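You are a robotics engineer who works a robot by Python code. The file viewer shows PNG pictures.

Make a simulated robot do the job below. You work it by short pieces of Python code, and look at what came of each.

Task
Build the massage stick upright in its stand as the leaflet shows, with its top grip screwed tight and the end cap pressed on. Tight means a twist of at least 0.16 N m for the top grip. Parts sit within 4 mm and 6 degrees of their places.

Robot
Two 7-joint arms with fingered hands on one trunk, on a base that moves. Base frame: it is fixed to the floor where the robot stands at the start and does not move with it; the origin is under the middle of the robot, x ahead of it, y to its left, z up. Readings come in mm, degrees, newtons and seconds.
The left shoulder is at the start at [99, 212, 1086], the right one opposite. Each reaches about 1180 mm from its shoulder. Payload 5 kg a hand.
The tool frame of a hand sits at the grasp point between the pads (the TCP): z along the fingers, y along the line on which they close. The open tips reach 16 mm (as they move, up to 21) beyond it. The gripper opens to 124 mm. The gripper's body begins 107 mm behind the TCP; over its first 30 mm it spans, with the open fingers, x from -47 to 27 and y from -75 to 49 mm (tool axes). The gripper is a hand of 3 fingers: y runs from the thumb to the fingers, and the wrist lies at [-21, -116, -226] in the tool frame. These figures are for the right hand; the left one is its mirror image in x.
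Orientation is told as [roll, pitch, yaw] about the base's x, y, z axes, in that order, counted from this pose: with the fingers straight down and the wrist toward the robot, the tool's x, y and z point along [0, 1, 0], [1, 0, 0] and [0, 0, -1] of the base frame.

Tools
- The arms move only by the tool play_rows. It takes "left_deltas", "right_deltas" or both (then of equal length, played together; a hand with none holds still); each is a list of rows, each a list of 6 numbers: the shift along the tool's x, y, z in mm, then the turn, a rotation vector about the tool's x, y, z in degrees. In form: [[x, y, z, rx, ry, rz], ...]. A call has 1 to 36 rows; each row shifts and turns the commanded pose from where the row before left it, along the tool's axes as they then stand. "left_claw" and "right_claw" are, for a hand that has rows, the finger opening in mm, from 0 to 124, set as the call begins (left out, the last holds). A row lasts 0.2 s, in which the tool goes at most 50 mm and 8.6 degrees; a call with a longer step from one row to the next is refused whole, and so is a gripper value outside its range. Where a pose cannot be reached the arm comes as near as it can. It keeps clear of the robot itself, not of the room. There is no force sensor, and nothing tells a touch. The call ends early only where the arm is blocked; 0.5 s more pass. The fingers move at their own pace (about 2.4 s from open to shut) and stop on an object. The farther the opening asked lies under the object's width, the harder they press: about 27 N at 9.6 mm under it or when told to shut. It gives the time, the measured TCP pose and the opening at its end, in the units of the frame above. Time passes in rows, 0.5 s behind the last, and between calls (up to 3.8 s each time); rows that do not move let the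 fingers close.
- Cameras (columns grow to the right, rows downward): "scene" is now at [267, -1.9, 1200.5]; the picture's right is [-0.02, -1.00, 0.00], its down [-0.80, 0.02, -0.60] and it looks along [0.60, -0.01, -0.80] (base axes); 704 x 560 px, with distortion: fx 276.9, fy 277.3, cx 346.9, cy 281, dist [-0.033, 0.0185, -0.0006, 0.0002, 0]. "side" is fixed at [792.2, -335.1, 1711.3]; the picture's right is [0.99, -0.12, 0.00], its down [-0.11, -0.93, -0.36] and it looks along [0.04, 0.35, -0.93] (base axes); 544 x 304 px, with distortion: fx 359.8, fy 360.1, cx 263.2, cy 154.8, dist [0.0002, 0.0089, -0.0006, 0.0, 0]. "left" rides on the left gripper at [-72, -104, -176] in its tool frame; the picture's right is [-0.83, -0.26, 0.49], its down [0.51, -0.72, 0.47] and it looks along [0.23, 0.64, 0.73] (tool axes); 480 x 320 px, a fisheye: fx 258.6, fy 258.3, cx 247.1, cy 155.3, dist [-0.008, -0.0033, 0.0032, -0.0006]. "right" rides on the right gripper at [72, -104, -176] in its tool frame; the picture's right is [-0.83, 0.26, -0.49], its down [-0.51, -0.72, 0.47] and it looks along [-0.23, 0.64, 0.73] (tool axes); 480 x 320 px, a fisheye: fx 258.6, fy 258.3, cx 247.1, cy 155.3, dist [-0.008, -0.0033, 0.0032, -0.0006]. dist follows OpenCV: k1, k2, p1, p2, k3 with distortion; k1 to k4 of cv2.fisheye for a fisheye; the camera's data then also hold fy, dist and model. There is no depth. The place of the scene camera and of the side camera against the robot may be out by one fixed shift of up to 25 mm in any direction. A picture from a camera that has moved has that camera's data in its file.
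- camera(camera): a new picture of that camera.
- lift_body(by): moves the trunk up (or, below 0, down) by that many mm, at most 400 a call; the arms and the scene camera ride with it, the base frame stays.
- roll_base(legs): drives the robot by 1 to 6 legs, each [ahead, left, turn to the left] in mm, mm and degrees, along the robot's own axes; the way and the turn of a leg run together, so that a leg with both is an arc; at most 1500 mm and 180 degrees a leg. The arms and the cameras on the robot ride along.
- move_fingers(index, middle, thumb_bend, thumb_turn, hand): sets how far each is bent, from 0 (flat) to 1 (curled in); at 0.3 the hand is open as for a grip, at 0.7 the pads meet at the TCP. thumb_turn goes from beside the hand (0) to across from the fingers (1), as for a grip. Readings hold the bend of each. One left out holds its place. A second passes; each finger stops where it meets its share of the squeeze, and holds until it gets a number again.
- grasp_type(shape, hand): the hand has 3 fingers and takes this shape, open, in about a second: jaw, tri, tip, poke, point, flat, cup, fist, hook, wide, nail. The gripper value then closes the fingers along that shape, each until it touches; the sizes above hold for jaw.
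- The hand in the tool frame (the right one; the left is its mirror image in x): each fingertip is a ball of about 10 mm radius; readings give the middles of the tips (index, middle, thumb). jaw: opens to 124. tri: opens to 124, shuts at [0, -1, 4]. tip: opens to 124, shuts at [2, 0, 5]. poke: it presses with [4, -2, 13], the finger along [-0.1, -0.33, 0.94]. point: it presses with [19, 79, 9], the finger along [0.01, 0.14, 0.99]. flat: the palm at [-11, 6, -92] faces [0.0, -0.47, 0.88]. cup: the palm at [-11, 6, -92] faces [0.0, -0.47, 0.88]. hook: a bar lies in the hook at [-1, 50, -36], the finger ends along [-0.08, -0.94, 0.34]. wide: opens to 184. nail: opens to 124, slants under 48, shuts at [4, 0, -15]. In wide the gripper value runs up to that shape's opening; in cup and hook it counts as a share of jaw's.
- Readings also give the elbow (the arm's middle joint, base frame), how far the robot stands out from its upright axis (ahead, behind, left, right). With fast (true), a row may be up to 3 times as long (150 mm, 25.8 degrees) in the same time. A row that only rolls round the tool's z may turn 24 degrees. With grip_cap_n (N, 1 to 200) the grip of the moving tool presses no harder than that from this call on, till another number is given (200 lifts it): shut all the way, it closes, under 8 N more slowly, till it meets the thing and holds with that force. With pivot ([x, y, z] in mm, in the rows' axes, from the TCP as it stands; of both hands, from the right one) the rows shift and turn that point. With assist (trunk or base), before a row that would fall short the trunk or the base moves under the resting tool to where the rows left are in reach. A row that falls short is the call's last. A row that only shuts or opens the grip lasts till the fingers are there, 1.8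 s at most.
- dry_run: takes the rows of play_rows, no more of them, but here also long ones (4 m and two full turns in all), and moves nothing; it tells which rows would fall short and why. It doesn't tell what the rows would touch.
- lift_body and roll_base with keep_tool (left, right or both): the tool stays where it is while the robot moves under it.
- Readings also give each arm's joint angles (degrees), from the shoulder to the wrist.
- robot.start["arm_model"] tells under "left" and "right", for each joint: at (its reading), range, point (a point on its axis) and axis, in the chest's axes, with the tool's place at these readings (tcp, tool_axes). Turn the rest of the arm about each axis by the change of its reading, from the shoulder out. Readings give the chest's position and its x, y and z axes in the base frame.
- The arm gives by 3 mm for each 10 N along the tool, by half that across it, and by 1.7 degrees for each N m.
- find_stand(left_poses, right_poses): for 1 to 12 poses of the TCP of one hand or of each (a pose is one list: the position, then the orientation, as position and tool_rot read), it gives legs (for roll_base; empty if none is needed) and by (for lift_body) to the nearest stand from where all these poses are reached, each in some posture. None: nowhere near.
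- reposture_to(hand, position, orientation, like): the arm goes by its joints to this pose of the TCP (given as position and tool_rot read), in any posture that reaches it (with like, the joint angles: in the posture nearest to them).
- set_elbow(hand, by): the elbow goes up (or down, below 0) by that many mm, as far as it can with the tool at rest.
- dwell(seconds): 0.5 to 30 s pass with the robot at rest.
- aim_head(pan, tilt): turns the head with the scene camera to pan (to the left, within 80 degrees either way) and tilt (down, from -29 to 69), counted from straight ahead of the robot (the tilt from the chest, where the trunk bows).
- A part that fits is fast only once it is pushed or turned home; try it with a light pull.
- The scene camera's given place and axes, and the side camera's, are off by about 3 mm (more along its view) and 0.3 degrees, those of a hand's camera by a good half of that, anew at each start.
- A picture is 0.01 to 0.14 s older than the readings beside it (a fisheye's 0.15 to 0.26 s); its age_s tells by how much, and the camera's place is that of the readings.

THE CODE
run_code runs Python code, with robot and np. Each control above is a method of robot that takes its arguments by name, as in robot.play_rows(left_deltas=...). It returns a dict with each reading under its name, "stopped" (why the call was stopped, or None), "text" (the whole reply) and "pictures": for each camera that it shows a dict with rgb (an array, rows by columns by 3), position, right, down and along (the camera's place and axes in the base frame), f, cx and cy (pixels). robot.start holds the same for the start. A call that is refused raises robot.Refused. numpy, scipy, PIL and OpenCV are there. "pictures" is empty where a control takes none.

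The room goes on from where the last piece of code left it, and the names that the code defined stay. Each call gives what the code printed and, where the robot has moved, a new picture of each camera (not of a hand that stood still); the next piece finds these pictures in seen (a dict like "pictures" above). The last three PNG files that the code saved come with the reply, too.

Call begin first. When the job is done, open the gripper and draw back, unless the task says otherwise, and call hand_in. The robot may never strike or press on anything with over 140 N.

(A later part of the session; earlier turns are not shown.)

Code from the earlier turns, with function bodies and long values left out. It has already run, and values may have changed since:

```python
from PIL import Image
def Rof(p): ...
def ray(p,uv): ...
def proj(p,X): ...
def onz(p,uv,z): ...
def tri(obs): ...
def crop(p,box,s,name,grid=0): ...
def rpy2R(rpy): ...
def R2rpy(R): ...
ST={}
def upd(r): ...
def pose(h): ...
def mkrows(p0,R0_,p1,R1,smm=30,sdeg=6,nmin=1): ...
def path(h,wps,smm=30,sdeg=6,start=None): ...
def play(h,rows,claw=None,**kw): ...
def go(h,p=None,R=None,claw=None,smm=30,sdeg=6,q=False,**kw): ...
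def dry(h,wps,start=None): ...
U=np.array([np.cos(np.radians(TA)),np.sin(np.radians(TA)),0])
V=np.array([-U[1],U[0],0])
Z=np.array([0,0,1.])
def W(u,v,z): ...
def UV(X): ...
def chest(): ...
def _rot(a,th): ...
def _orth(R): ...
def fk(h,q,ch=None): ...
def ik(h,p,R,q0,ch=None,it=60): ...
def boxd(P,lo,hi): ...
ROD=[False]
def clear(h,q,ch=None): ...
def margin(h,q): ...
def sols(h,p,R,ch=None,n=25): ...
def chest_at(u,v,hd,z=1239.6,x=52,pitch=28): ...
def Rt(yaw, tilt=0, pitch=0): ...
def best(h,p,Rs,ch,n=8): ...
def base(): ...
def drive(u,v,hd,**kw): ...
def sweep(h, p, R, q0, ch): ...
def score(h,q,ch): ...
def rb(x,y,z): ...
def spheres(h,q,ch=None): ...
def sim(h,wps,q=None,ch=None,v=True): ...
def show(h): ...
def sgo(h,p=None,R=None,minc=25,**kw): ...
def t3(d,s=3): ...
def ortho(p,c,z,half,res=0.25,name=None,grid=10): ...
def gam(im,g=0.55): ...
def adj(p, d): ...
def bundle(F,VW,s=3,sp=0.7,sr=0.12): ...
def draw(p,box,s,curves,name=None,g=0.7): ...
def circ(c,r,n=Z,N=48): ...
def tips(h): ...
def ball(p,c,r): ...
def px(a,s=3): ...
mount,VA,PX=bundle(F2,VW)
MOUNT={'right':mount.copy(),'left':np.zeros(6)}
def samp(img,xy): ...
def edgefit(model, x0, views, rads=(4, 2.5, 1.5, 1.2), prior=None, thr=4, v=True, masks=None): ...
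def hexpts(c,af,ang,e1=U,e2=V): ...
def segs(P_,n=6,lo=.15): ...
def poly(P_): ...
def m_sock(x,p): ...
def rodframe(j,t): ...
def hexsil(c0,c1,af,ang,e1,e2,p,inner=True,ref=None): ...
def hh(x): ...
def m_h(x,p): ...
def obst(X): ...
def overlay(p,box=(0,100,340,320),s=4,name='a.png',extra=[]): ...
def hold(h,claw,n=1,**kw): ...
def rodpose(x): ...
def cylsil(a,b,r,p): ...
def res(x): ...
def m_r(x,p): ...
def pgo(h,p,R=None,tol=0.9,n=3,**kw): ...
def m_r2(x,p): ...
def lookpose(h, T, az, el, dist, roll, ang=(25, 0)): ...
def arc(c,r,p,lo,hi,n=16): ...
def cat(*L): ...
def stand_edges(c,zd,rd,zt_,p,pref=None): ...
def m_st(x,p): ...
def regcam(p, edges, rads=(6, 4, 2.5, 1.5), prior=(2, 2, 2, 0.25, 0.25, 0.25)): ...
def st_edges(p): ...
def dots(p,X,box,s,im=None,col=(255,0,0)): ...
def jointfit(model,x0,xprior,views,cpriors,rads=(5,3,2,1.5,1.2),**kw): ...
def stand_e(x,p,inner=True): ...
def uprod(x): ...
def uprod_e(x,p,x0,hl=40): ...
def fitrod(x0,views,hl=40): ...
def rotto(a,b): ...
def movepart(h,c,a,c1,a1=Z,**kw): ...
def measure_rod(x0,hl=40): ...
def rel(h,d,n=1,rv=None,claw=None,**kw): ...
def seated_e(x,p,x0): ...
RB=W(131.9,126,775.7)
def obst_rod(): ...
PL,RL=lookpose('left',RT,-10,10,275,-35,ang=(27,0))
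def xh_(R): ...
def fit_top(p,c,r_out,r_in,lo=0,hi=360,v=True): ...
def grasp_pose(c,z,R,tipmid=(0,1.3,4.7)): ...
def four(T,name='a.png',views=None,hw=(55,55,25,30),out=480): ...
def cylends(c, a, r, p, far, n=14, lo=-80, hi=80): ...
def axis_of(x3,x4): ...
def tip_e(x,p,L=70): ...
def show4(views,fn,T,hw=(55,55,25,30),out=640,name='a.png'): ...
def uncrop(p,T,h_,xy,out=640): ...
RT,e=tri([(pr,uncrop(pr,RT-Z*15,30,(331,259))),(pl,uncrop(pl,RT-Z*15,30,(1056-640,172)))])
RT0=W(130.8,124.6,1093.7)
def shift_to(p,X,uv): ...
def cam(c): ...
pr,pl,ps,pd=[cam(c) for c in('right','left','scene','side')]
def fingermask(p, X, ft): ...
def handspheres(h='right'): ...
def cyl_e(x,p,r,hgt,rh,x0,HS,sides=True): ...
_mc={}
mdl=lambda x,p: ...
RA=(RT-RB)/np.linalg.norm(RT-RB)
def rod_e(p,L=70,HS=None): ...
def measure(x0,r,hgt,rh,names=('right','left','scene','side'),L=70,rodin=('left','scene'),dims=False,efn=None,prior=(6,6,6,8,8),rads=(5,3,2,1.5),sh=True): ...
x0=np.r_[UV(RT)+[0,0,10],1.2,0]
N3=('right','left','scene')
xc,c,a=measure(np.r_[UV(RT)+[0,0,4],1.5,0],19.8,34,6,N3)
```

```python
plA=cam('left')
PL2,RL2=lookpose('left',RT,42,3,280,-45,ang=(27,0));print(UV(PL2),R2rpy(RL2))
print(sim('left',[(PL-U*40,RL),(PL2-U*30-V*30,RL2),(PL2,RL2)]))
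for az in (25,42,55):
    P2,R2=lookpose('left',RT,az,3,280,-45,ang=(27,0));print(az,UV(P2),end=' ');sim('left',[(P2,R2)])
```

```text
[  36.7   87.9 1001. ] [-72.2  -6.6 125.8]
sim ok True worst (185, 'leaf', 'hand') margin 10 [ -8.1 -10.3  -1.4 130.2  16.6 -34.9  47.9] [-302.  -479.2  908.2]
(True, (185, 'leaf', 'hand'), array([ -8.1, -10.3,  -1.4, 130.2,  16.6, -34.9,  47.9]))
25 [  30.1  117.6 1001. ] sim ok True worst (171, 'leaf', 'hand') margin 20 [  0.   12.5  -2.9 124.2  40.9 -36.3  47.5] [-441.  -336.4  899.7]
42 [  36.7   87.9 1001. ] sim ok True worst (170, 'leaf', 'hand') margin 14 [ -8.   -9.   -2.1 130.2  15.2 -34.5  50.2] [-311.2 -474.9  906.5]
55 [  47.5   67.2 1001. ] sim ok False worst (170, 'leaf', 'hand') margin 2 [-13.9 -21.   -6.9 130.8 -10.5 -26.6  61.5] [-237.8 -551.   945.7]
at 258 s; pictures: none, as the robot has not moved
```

```python
PL2,RL2=lookpose('left',RT,32,3,275,-45,ang=(27,0))
sgo('left',PL2,RL2,smm=12,sdeg=3);robot.dwell(seconds=0.5);plB=cam('left')
def measure(x0,r,hgt,rh,views,L=70,rodin=('left',),dims=False,efn=None,prior=(6,6,6,8,8),rads=(6,4,2.5,1.5,1.2),sh=True,rtop=None):
    HS=handspheres();x0=np.array(x0,float);_mc.clear();efn=efn or cyl_e
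    RE={id(p):rod_e(p,L,HS) for p in views if p['name'] in rodin}
    def mdl(x,p):
        rr=x[5] if dims else r
        if p['name']=='right' and rtop: rr=rtop
        e=efn(x[:5],p,rr,x[6] if dims else hgt,rh,x0,HS)
        return cat(e,RE[id(p)]) if id(p) in RE else e
    cp={'right':(2,.15),'left':(3,.2),'scene':(3,.1),'side':(3,.1)}
    x,vs=jointfit(mdl,np.r_[x0,r,hgt] if dims else x0,np.r_[prior,1,2] if dims else prior,views,[cp[p['name']] for p in views],rads=rads)
    hwd={'right':42,'left':42,'scene':25,'side':25};ims=[]
    for p0,p in zip(views,vs):
        h_=hwd[p['name']];c=proj(p,(W(*x[:3])+RT)/2+Z*5).astype(int);ims.append(dots(p,np.vstack([mdl(x,p0)[0],RT[None]]),(c[0]-h_,c[1]-h_,c[0]+h_,c[1]+h_),504/(2*h_)+1e-6)[:504,:504])
    if sh: Image.fromarray(np.vstack([np.hstack(ims[:2]),np.hstack(ims[2:])]) if len(ims)==4 else np.hstack(ims)).save('a.png')
    c=W(*x[:3]);a=axis_of(x[3],x[4]);print('bottom - tip (u,v,z)',(UV(c)-UV(RT)).round(2).tolist(),'lean',x[3:5])
    return x,c,a
xc,c,a=measure(xc[:5],19.8,34,6,[cam('right'),plA,plB],rtop=19.1,dims=True)
```

```text
left UV [ 38.9 107.6 999.7] [-72.7  -6.8 115.7] w 0.3 j [ -3.   6.  -4. 126.  28. -35.  53.] elb [-405. -383.  894.] (216, 'leaf', 'hand') t 261.8
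x [132.26, 125.07, 1100.99, 1.02, 0.83, 19.73, 32.98] cams [[1.0, -0.3, 4.7, 0.0, 0.0, -0.0], [-1.5, -0.3, -2.5, 0.0, -0.0, -0.0], [1.0, -0.7, 0.5, 0.0, 0.0, 0.0]]
bottom - tip (u,v,z) [-0.68, 0.11, 4.93] lean [1.  0.8]
at 262 s; pictures: scene, left, side, a.png
```

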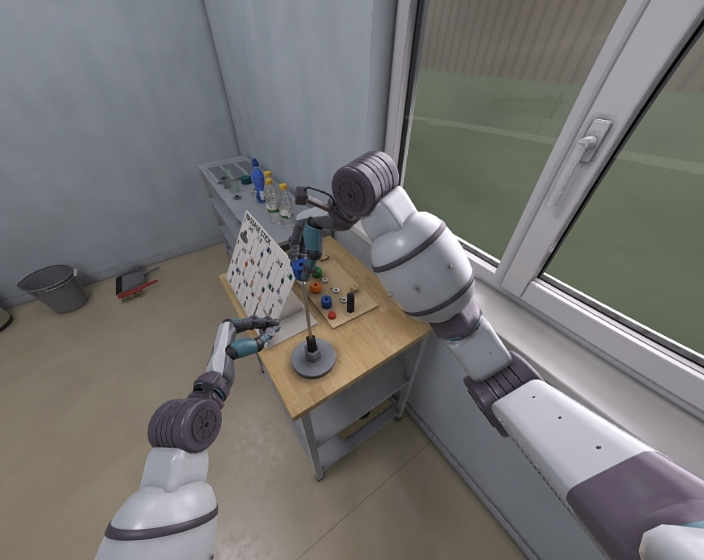

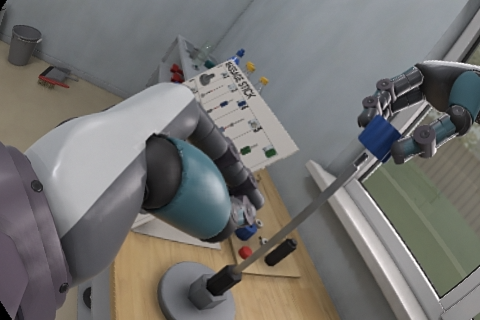

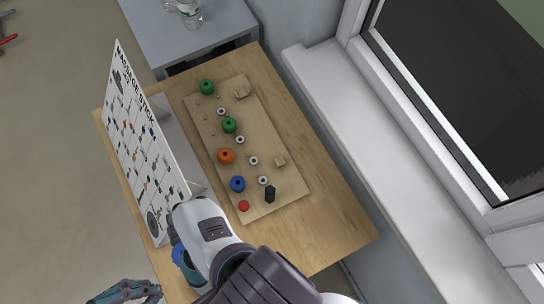

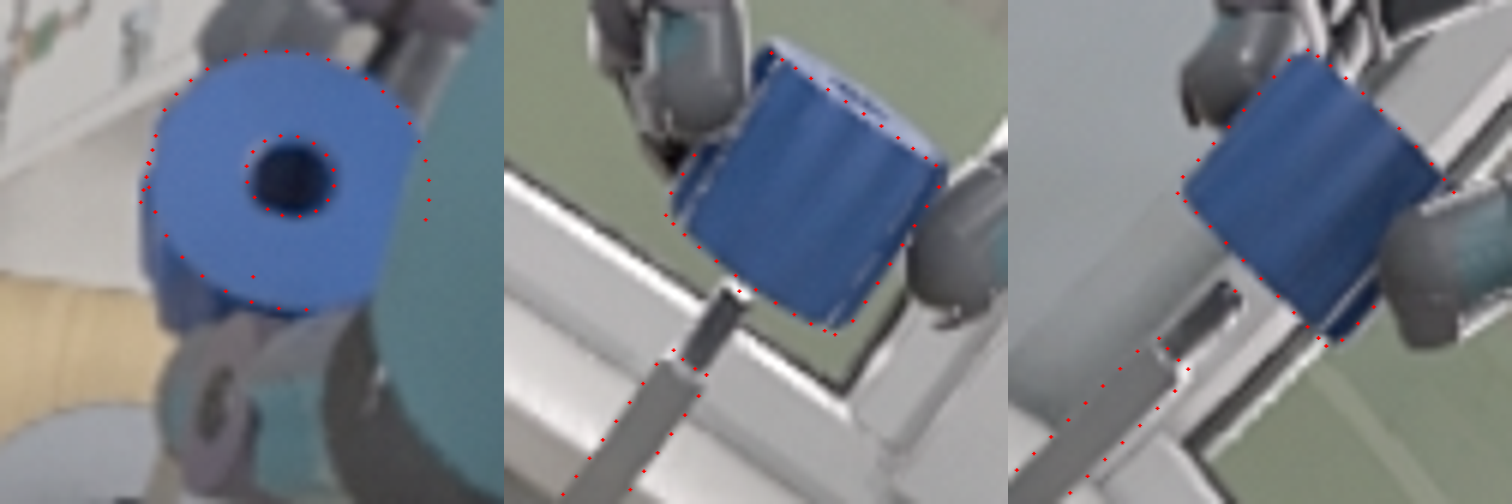

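```python
def down(d,lat=np.zeros(3),step=2.0,h='right'):
    p0=pose(h)[0];n=int(np.ceil(abs(d)/step));P_,R=pose(h);v=R.T@(-Z*d+lat)/n
    play(h,[[float(x) for x in v]+[0,0,0]]*n);e=pose(h)[0]-(p0-Z*d+lat)
    print('down',d,'err uvz',np.array([e@U,e@V,e[2]]),'at',UV(pose(h)[0]),ST[h+'_tool_rot'],'w',ST[h+'_width']);return e
def snap(T=None,hw=42,names=('right','left')):
    robot.dwell(seconds=0.5);ims=[]
    for n in names:
        p=cam(n);c=proj(p,pose('right')[0] if T is None else T).astype(int);h_=hw if n in('left','right') else int(hw*.6)
        ims.append(np.array(Image.fromarray(gam(p['rgb'],.8)).crop((c[0]-h_,c[1]-h_,c[0]+h_,c[1]+h_)).resize((420,420),Image.BICUBIC)))
    return np.vstack(ims)
def strip(ims,name='a.png'): Image.fromarray(np.hstack(ims)).save(name)
ims=[]
for d,lat in((11,U*0.6),(12,0*U),(14,0*U)):
    e=down(d,lat);ims.append(snap(pose('right')[0]-Z*12,48))
    if e[2]>2.5: break
strip(ims)
```

```text
down 11 err uvz [-1.2  0.2  0. ] at [ 133.9  123.3 1112.7] [19.9, 4.8, 99.6] w 32.3
down 12 err uvz [1.4 0.5 1.2] at [ 135.3  123.8 1101.9] [19.9, 4.8, 99.6] w 31.7
down 14 err uvz [-1.2 -0.8  0.7] at [ 134.1  123.  1088.6] [19.9, 4.8, 99.6] w 31.7
at 269 s; pictures: scene, right, side, a.png
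```

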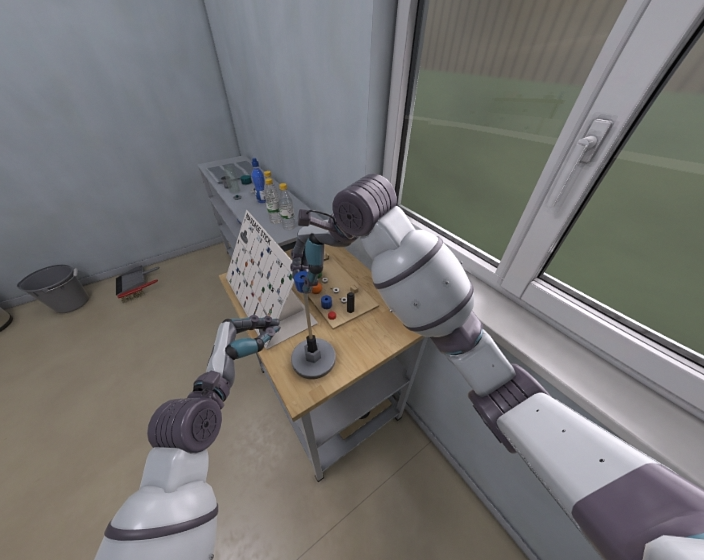

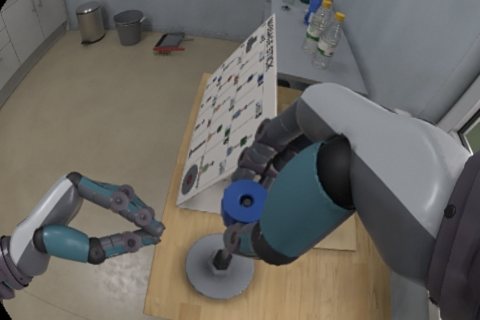

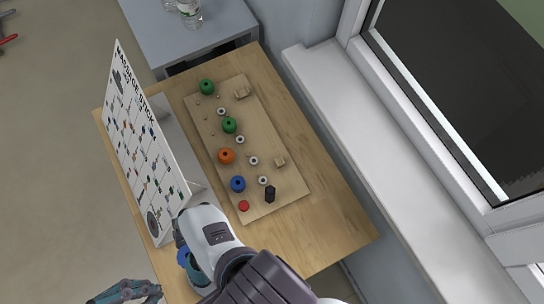

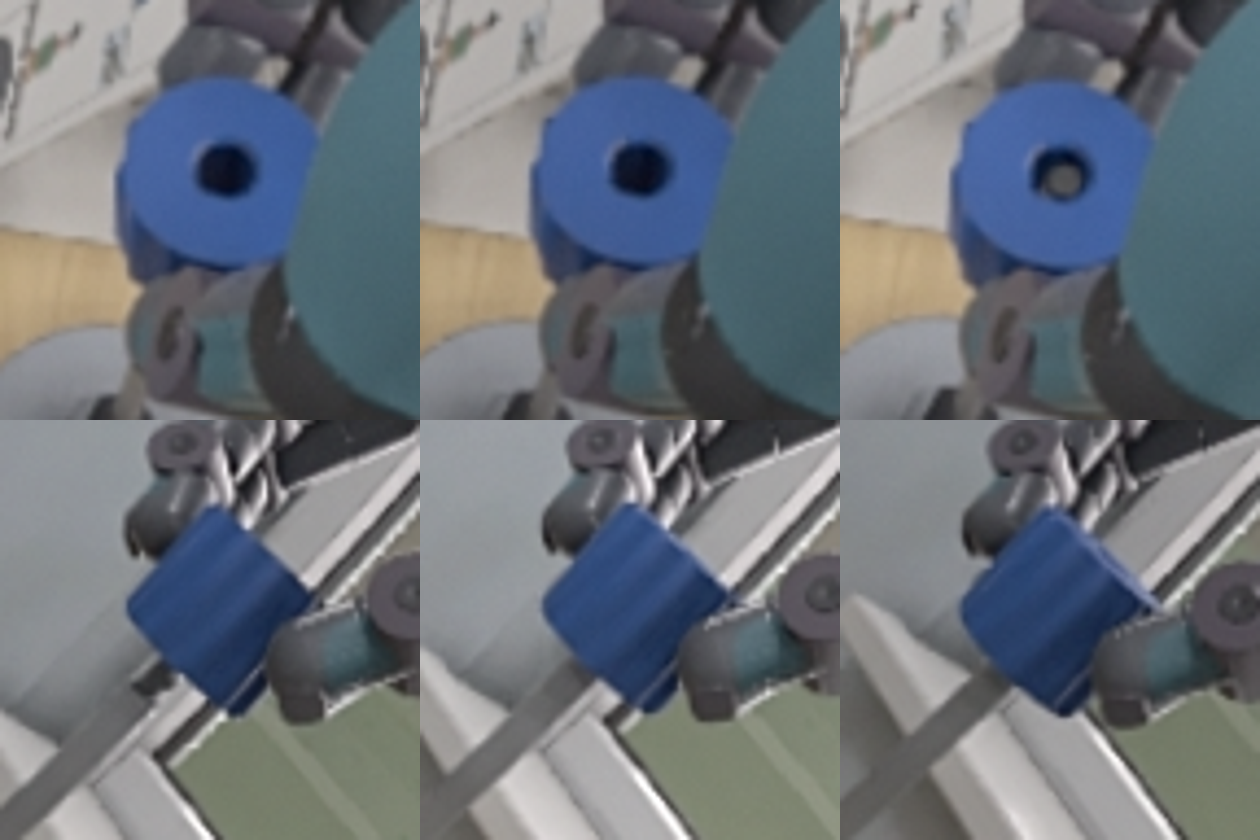

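```python
down(60,step=5)
robot.dwell(seconds=0.5)
pr,pl,ps,pd=[cam(c) for c in('right','left','scene','side')]
four(RT,views=[pr,pl,ps,pd],hw=(90,80,50,50),out=600)
```

```text
down 60 err uvz [ 1.8 -0.1 -3.4] at [ 135.9  122.9 1025.2] [20.0, 4.7, 99.6] w 31.0
at 272 s; pictures: scene, right, side, a.png
```

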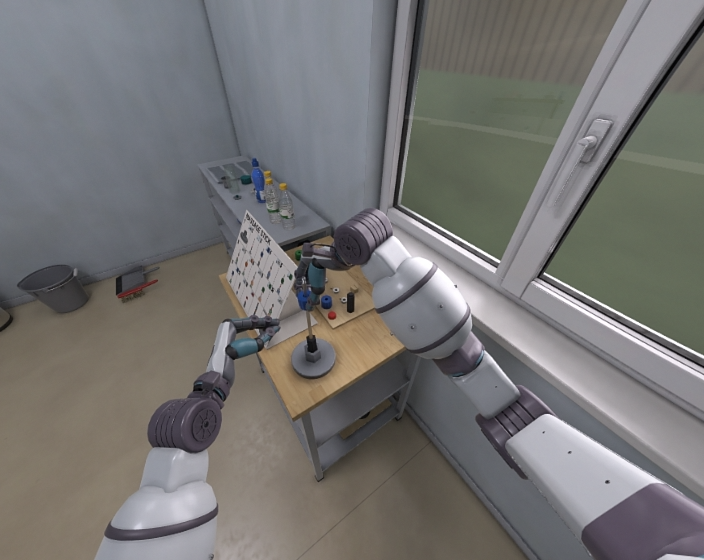

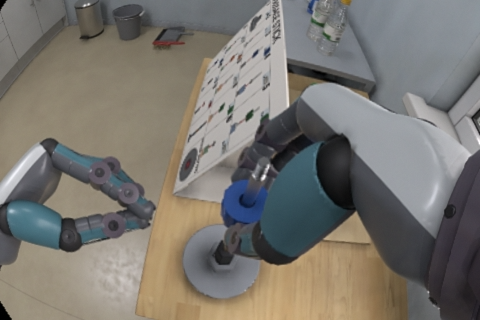

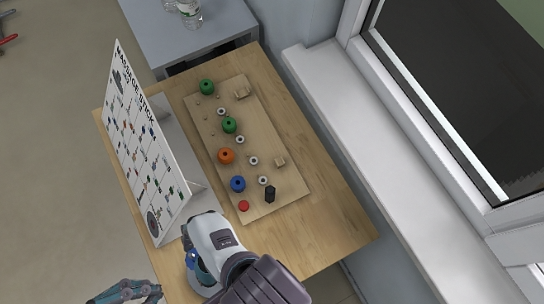

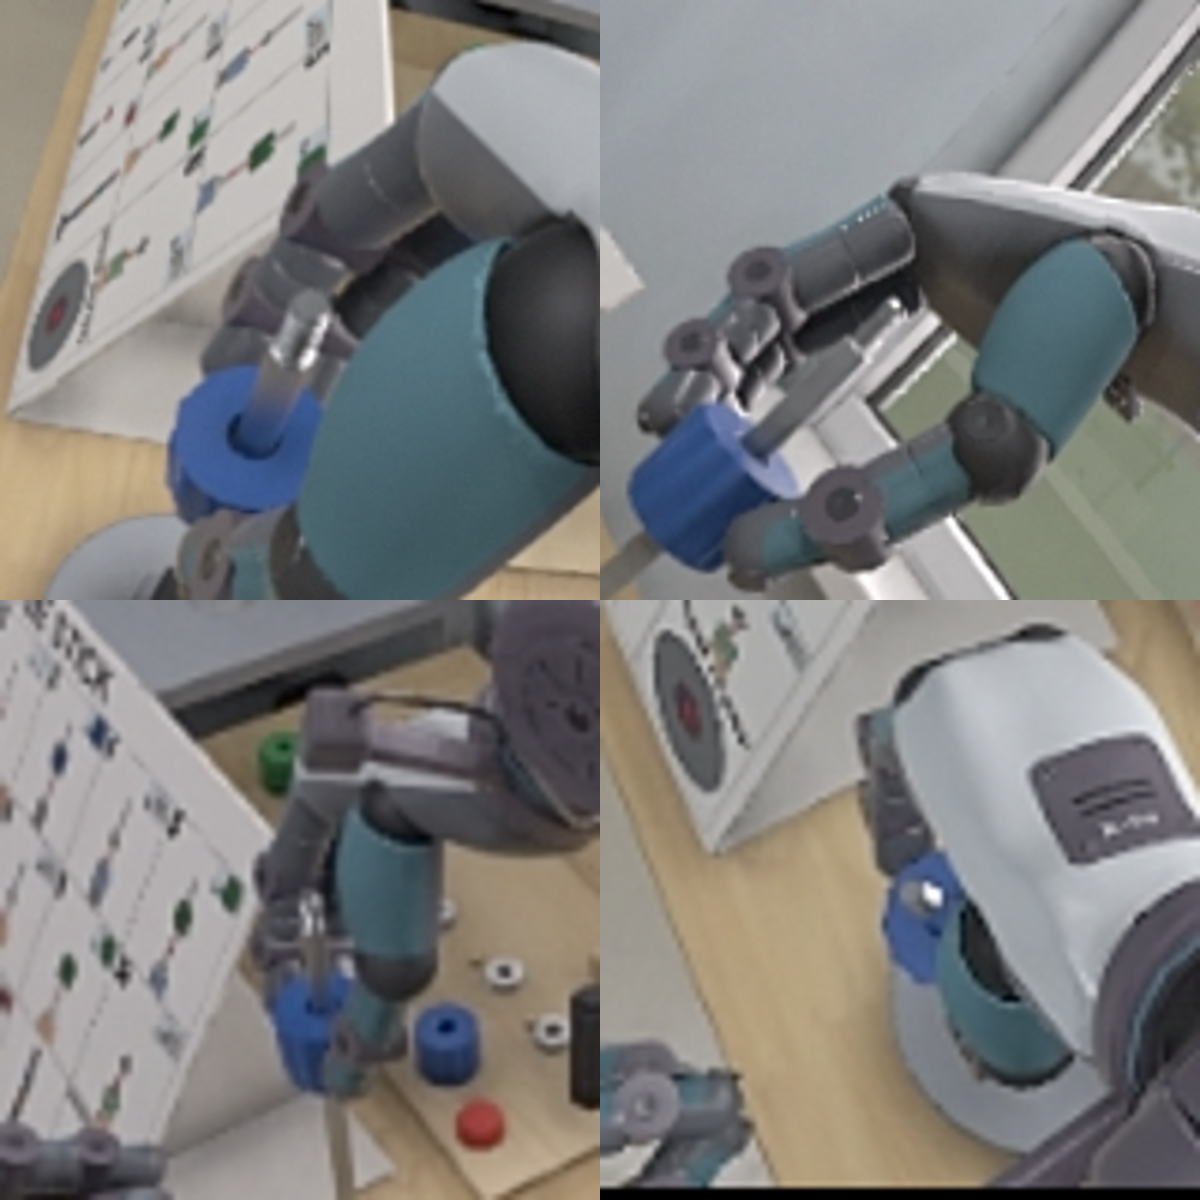

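```python
def slide(zend,line,h='right',seg=45,step=5):
    ims=[]
    while pose(h)[0][2]>zend+1.5:
        p0=pose(h)[0];d=min(seg,p0[2]-zend);lat=np.r_[(line-p0)[:2],0]*0.7
        ok,w,q=sim(h,[(p0-Z*d,None)],v=False)
        if not ok or w[0]<20: print('stop',w);break
        e=down(d,lat,step if d>15 else 2.5);ims.append(snap(pose(h)[0]-Z*25,60))
        if e[2]>3: print('blocked?');break
    return ims
ims=slide(891,W(134,123.3,0));strip(ims[-3:])
```

```text
down 45 err uvz [0.  2.1 1.7] at [134.6 125.3 981.9] [19.9, 4.8, 99.6] w 32.3
down 45 err uvz [-0.4 -1.1  0.4] at [133.7 122.8 937.3] [20.0, 4.6, 99.6] w 32.3
down 45 err uvz [-0.3  1.1 -1.3] at [133.7 124.2 891. ] [19.9, 4.7, 99.7] w 32.3
at 280 s; pictures: scene, right, side, a.png
```

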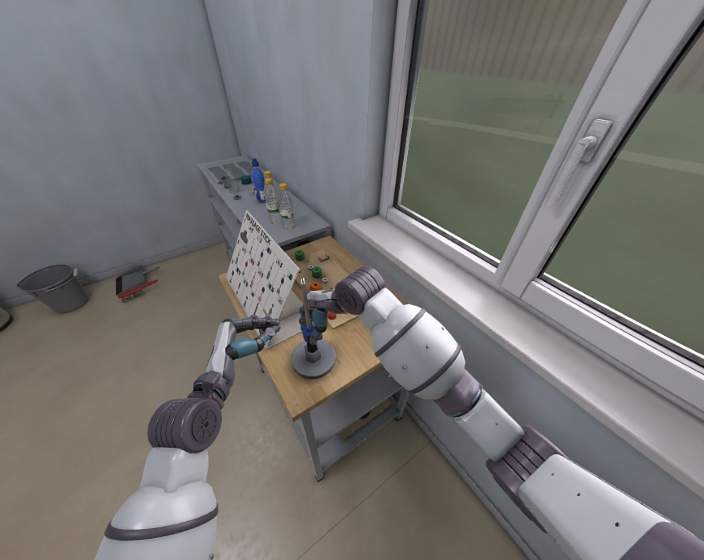

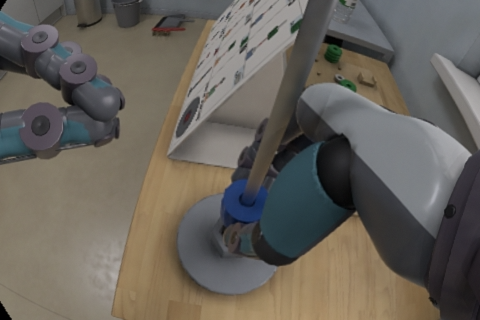

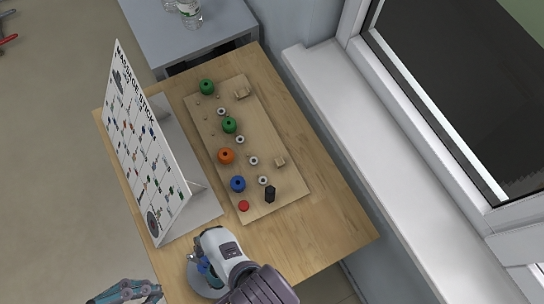

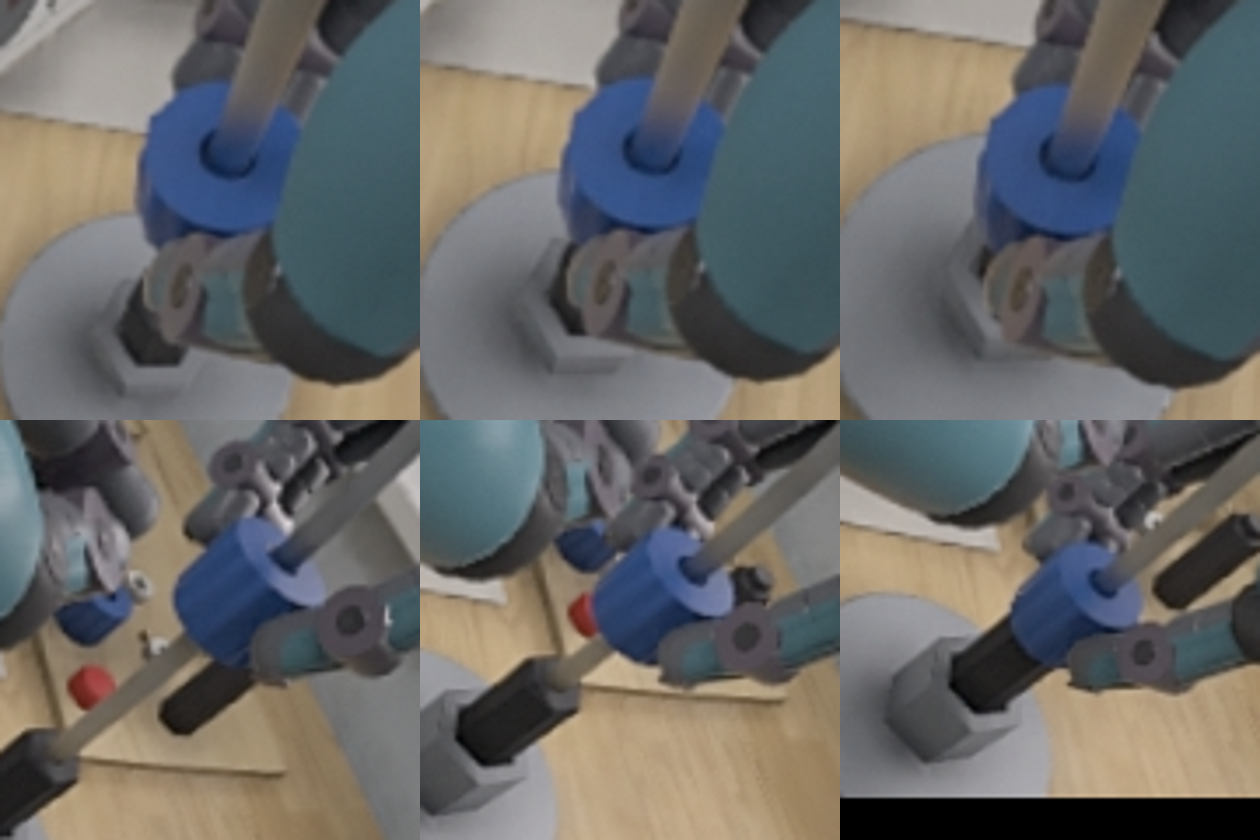

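```python
down(3.5,step=1.5)
hold('right',62,2)
Rn=pose('right')[1]
rel('right',-xh_(Rn)*70+Z*25,9)
ROD[0]=1100
sgo('right',W(250,130,960),Rt(95,27),smm=12,sdeg=2)
robot.dwell(seconds=0.5)
pr,pl,ps=[cam(c) for c in('right','left','scene')]
Image.fromarray(np.hstack([draw(pr,(40,60,240,320),4,[(np.linspace(RB,RT,20),(255,0,0))]),draw(pl,(190,60,390,320),4,[(np.linspace(RB,RT,20),(255,0,0))])])).save('a.png')
```

```text
down 3.5 err uvz [-0.3 -1.6  2.2] at [133.4 122.6 889.7] [20.1, 4.5, 99.6] w 32.7
w 61.0 [[13.5, 39.7, 4.9], [-12.0, 39.9, 4.8], [-0.5, -41.7, 3.6]]
right UV [201.3 107.1 912.1] [20.   4.8 99.6] w 61.3 j [ 35.  26. -28. 105.  40. -76.  28.] elb [ 313. -426.  980.] (127, 'sill', 'upper') t 285.4
right UV [252.1 131.7 960.2] [27.   0.1 95.4] w 61.3 j [ 36.  26. -22. 104.  46. -72.  27.] elb [ 323. -423.  988.] (103, 'rod', 'cam') t 287.4
at 288 s; pictures: scene, right, side, a.png
```

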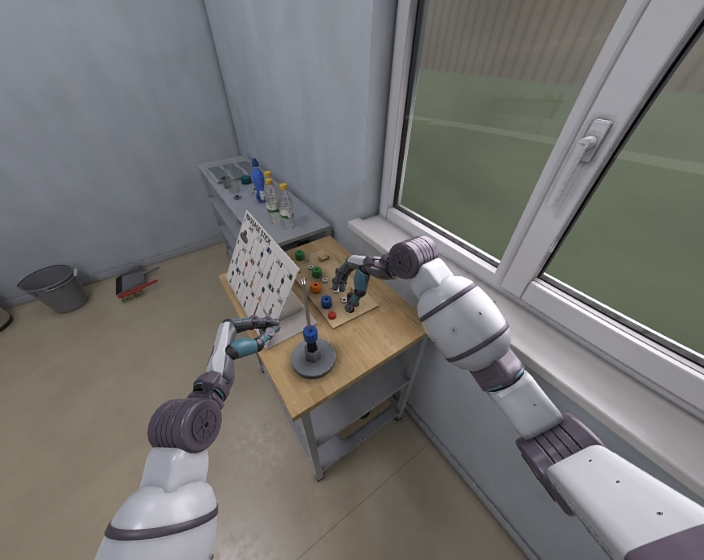

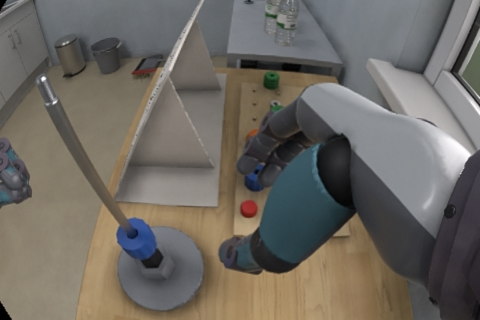

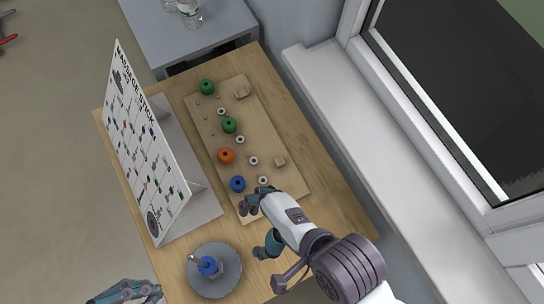

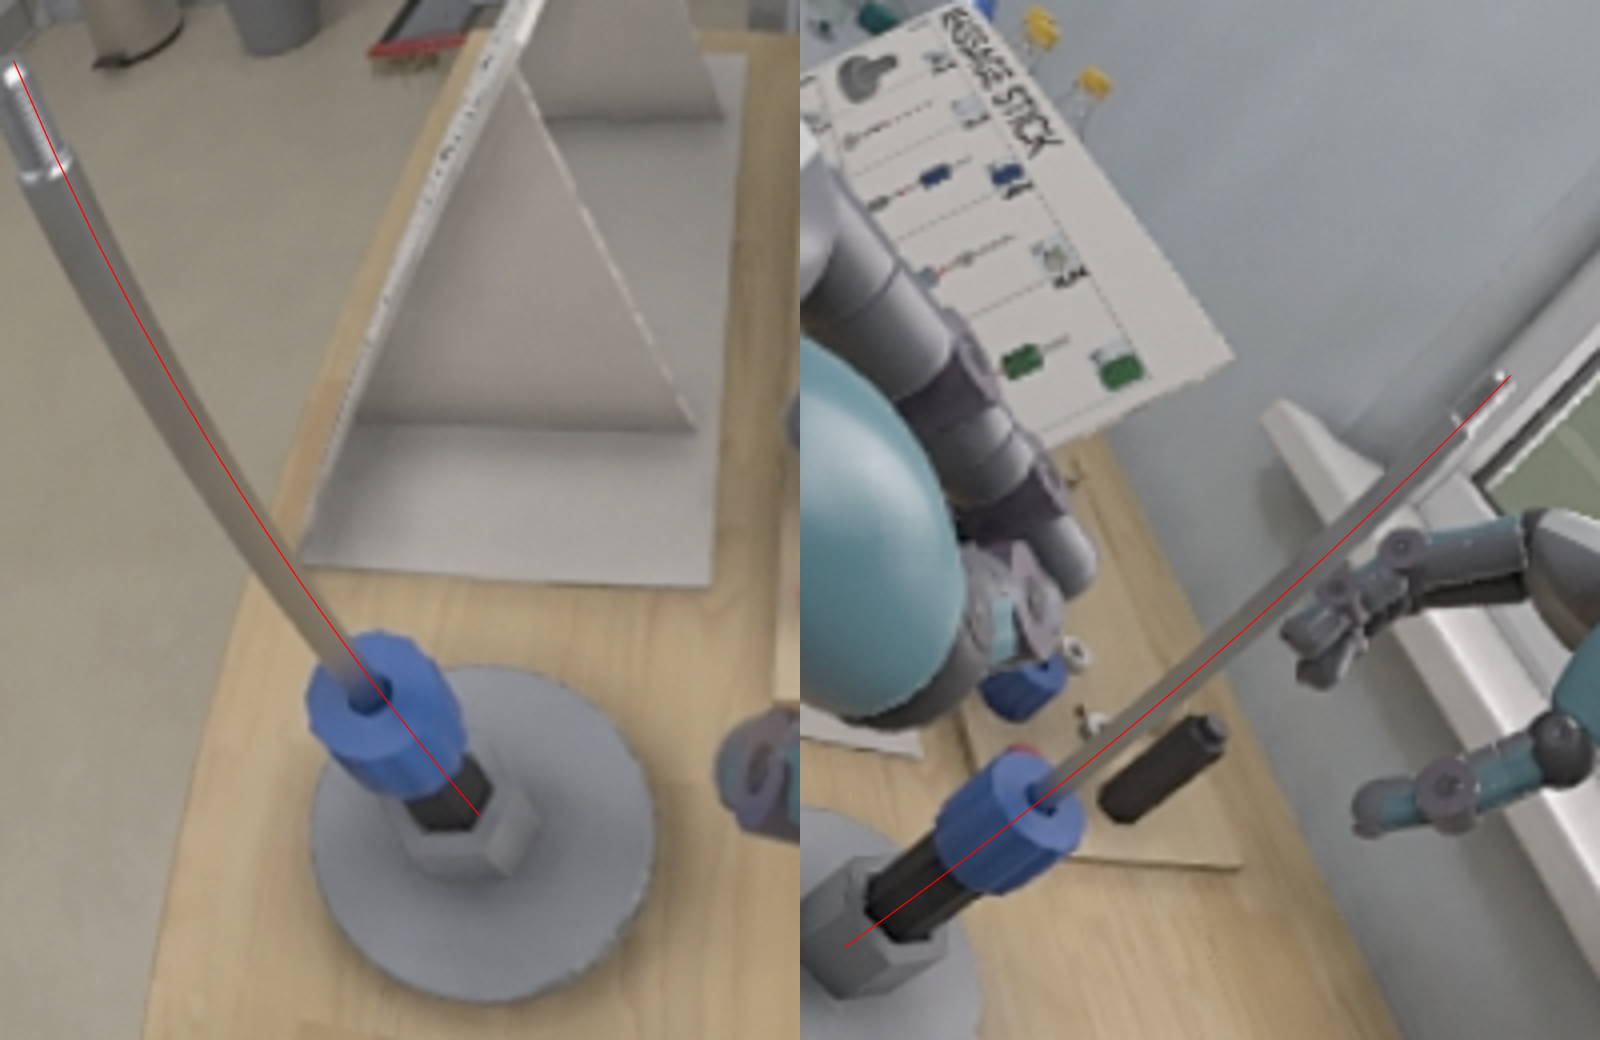

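```python
r=upd(robot.grasp_type(shape='nail',hand='right'))
Rs=Rt(74,0)
sim('right',[(W(330,260,960),Rt(80,10)),(PX['s2']+Z*100,Rs),(PX['s2']-Z*10,Rs)])
sgo('right',W(320,260,960),Rt(80,10),smm=15,sdeg=2.5,claw=33)
sgo('right',PX['s2']+Z*100,Rs,smm=12,sdeg=2)
sgo('right',PX['s2']+Z*40,Rs,smm=10,sdeg=2)
robot.dwell(seconds=0.5);p=cam('right');print(ST['right_fingertips'])
overlay(p,(120,120,340,320),5);
```

```text
sim ok True worst (38, 'leaf', 'cam') margin 29 [ 57.1   6.3 -38.1  47.1   7.4 -55.6  41. ] [ 242.6 -212.1 1059.6]
right UV [318.9 259.6 960.1] [10.2 -0.3 80. ] w 34.1 j [ 51.  17. -30.  84.  21. -76.  36.] elb [ 310. -292. 1038.] (82, 'rod', 'cam') t 292.0
right UV [348.3 327.2 879.6] [-0.1  0.3 74. ] w 34.1 j [ 58.   9. -36.  60.  10. -69.  39.] elb [ 270. -217. 1075.] (43, 'leaf', 'cam') t 294.5
right UV [348.6 329.6 819.6] [-0.1 -0.3 74. ] w 34.1 j [ 57.   8. -36.  54.   7. -62.  40.] elb [ 253. -215. 1063.] (48, 'leaf', 'cam') t 296.4
[[3.8, 26.3, -14.6], [-12.5, -4.5, -56.8], [2.4, -26.8, -15.9]]
at 297 s; pictures: scene, right, side, a.png
```

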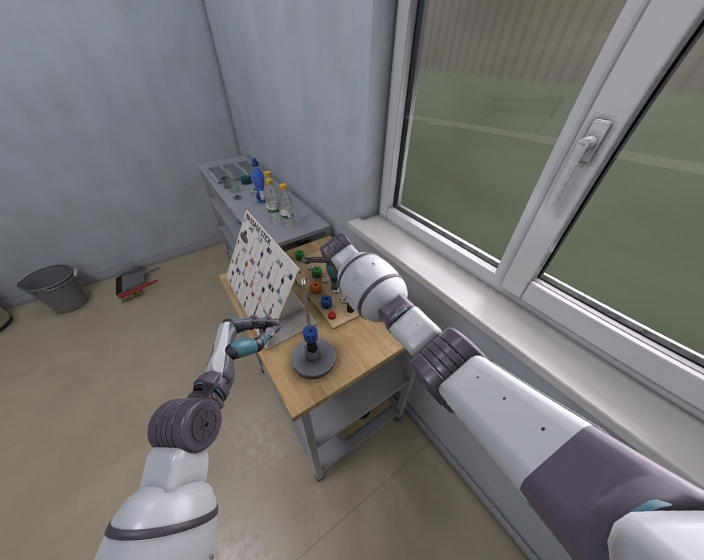

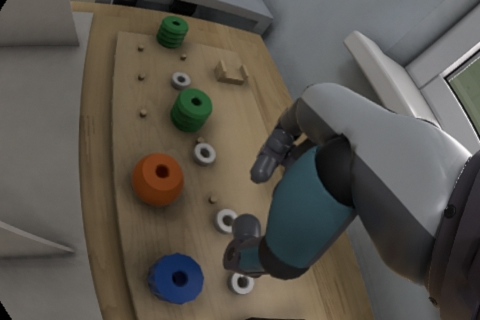

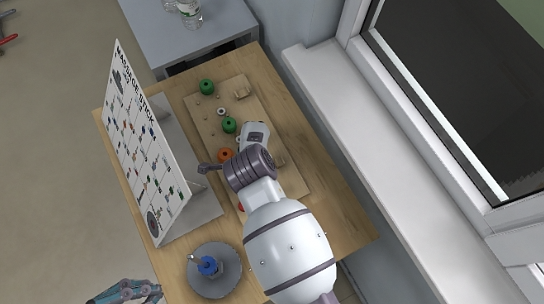

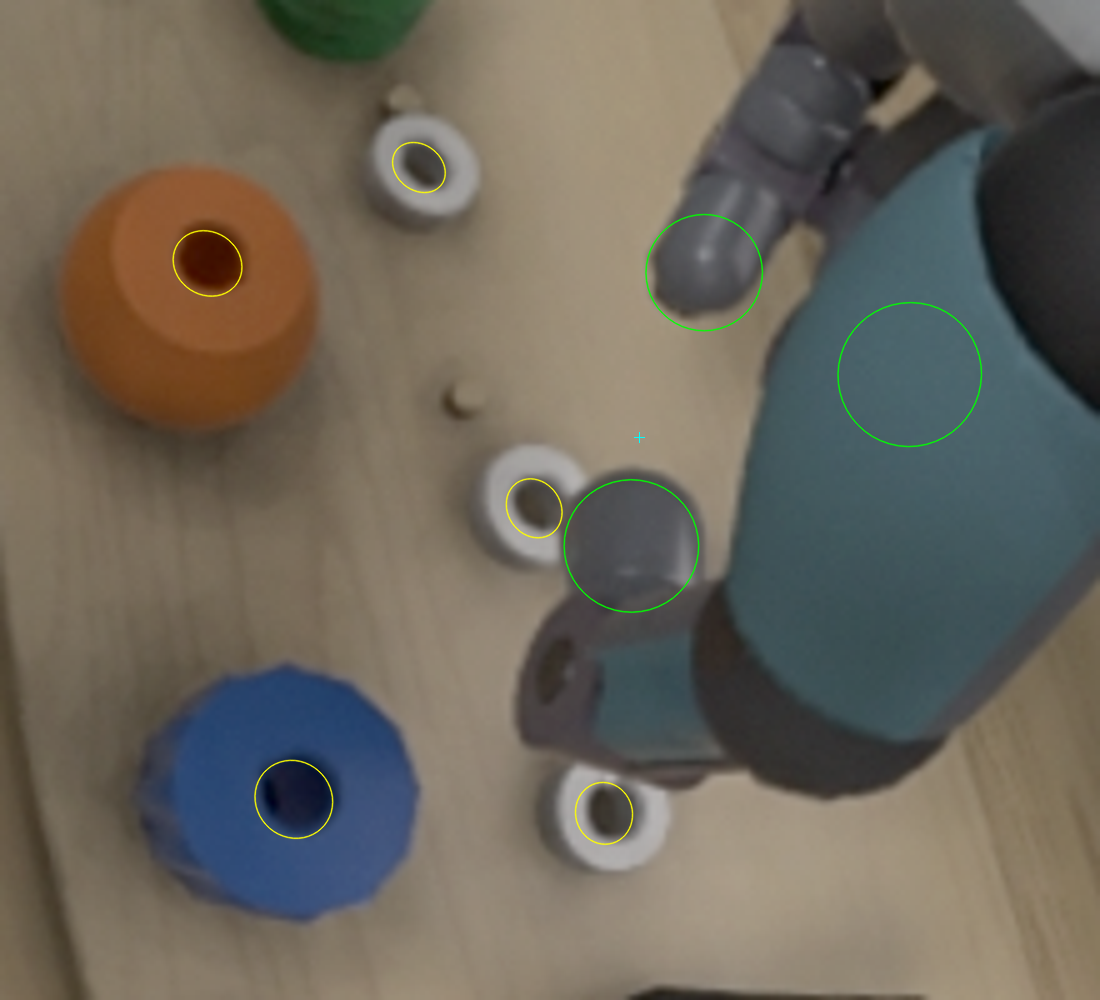

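```python
c=fit_top(p,PX['s2'],11,5.8,100,330);PX['s2']=c
def tipmid(h='right'): f=np.array(ST[h+'_fingertips']);return (f[0]+f[2])/2
def xy_err(c,R,tm=np.array([3.3,0,0.])):
    P_=pose('right')[0];return np.r_[(c-R@tm-P_)[:2],0]
down(35,xy_err(c,Rs),step=5)
robot.dwell(seconds=0.5);p=cam('right');c=fit_top(p,c,11,5.8,100,250)
ims=[snap(names=('right','left'))]
down(8,xy_err(c,Rs));ims.append(snap())
z_cmd=pose('right')[0][2]
for i in range(4):
    e=down(3,step=1.5);z_cmd-=3;ims.append(snap());print('lag',pose('right')[0][2]-z_cmd,ST['right_fingertips'])
    if pose('right')[0][2]-z_cmd>1.8: break
strip(ims[-4:])
```

```text
fit [349.43, 329.06, 11.82, 5.66] med res px 0.1 n [51]
down 35 err uvz [ 0.3 -0.2  0.3] at [352.4 326.8 784.9] [-0.2, -0.3, 74.2] w 34.1
fit [348.64, 328.71, 12.22, 5.6] med res px 0.12 n [55]
down 8 err uvz [-1.2  0.   1.4] at [350.1 326.7 778.3] [-0.2, -0.3, 74.1] w 34.1
down 3 err uvz [-0.3  1.  -1. ] at [349.8 327.7 774.3] [-0.2, -0.3, 74.1] w 34.1
lag -1.0 [[3.8, 26.3, -14.6], [-12.5, -4.5, -56.8], [2.4, -26.8, -15.9]]
down 3 err uvz [ 0.2 -0.5  0.2] at [350.1 327.2 771.5] [-0.2, -0.3, 74.1] w 34.1
lag -0.7999999999999545 [[3.8, 26.3, -14.6], [-12.5, -4.5, -56.8], [2.4, -26.8, -15.9]]
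down 3 err uvz [-0.1  0.8 -0.3] at [349.9 328.  768.2] [-0.2, -0.3, 74.1] w 34.1
lag -1.099999999999909 [[3.8, 26.3, -14.6], [-12.5, -4.5, -56.8], [2.4, -26.8, -15.9]]
down 3 err uvz [-0.5  0.2  0.1] at [349.5 328.2 765.3] [-0.2, -0.3, 74.1] w 34.1
lag -1.0 [[3.8, 26.3, -14.6], [-12.5, -4.5, -56.8], [2.4, -26.8, -15.9]]
at 306 s; pictures: scene, right, side, a.png
```

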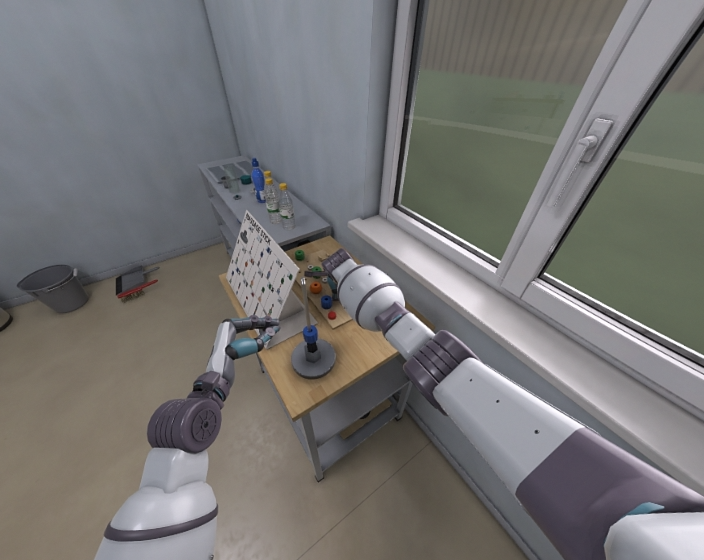

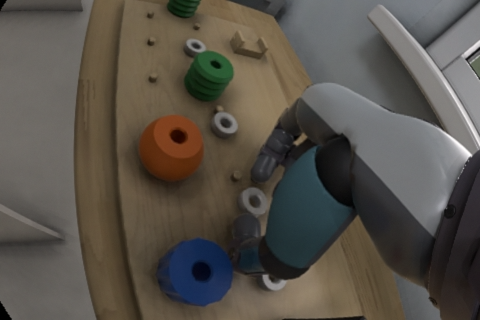

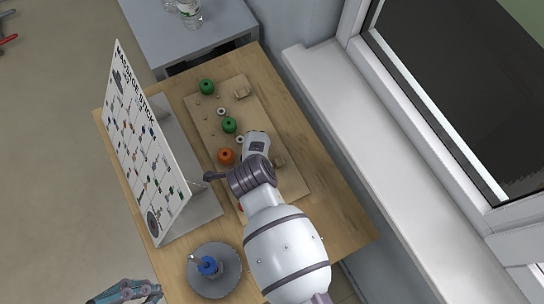

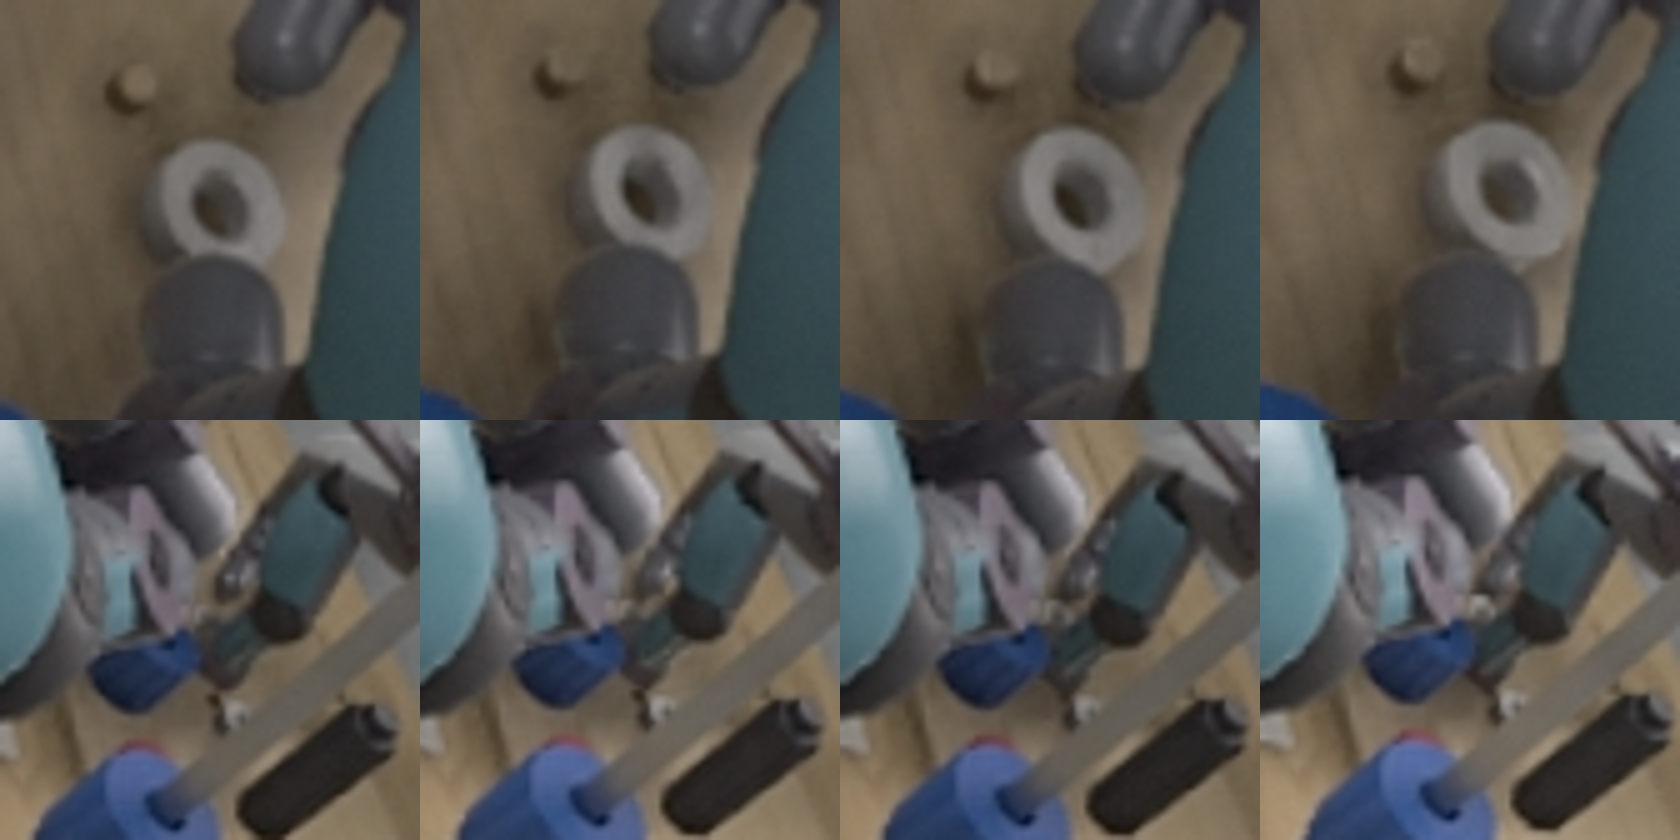

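```python
def intool(X,p=None):
    P_,R=pose('right') if p is None else p['tcp'];return R.T@(X-P_)
p=cam('right');c=fit_top(p,c,12,5.7,100,250);print(intool(c),tipmid())
lat=pose('right')[1]@np.r_[(intool(c)-tipmid())[:2],0];lat[2]=0
z_cmd=pose('right')[0][2]+0.5;ims=[]
for i in range(3):
    e=down(2.5,lat if i==0 else 0*U,step=1.25);z_cmd-=2.5;ims.append(snap());print('lag',pose('right')[0][2]-z_cmd,ST['right_fingertips'])
    p=cam('right');print(intool(fit_top(p,c,12,5.7,100,250)))
    if pose('right')[0][2]-z_cmd>1.3: break
strip(ims[-4:])
```

```text
fit [347.38, 327.42, 12.34, 5.49] med res px 0.13 n [56]
[  1.2  -1.8 -14. ] [  3.1  -0.2 -15.2]
down 2.5 err uvz [ 1.  -0.1  0.3] at [351.1 325.7 763.1] [-0.1, -0.6, 74.2] w 32.9
lag -0.1999999999999318 [[3.9, 26.3, -14.6], [-12.5, -4.5, -56.8], [2.4, -26.8, -15.9]]
fit [348.75, 328.77, 12.28, 5.73] med res px 0.13 n [60]
[  3.7   1.2 -16.2]
down 2.5 err uvz [ 0.1 -0.1  2.2] at [351.2 325.6 762.8] [0.0, -0.7, 74.2] w 32.7
lag 2.0 [[3.9, 26.3, -14.6], [-12.5, -4.5, -56.8], [2.4, -26.8, -15.9]]
fit [348.72, 329.07, 12.37, 5.65] med res px 0.1 n [60]
[  4.    1.5 -16.5]
at 309 s; pictures: scene, side, a.png
```

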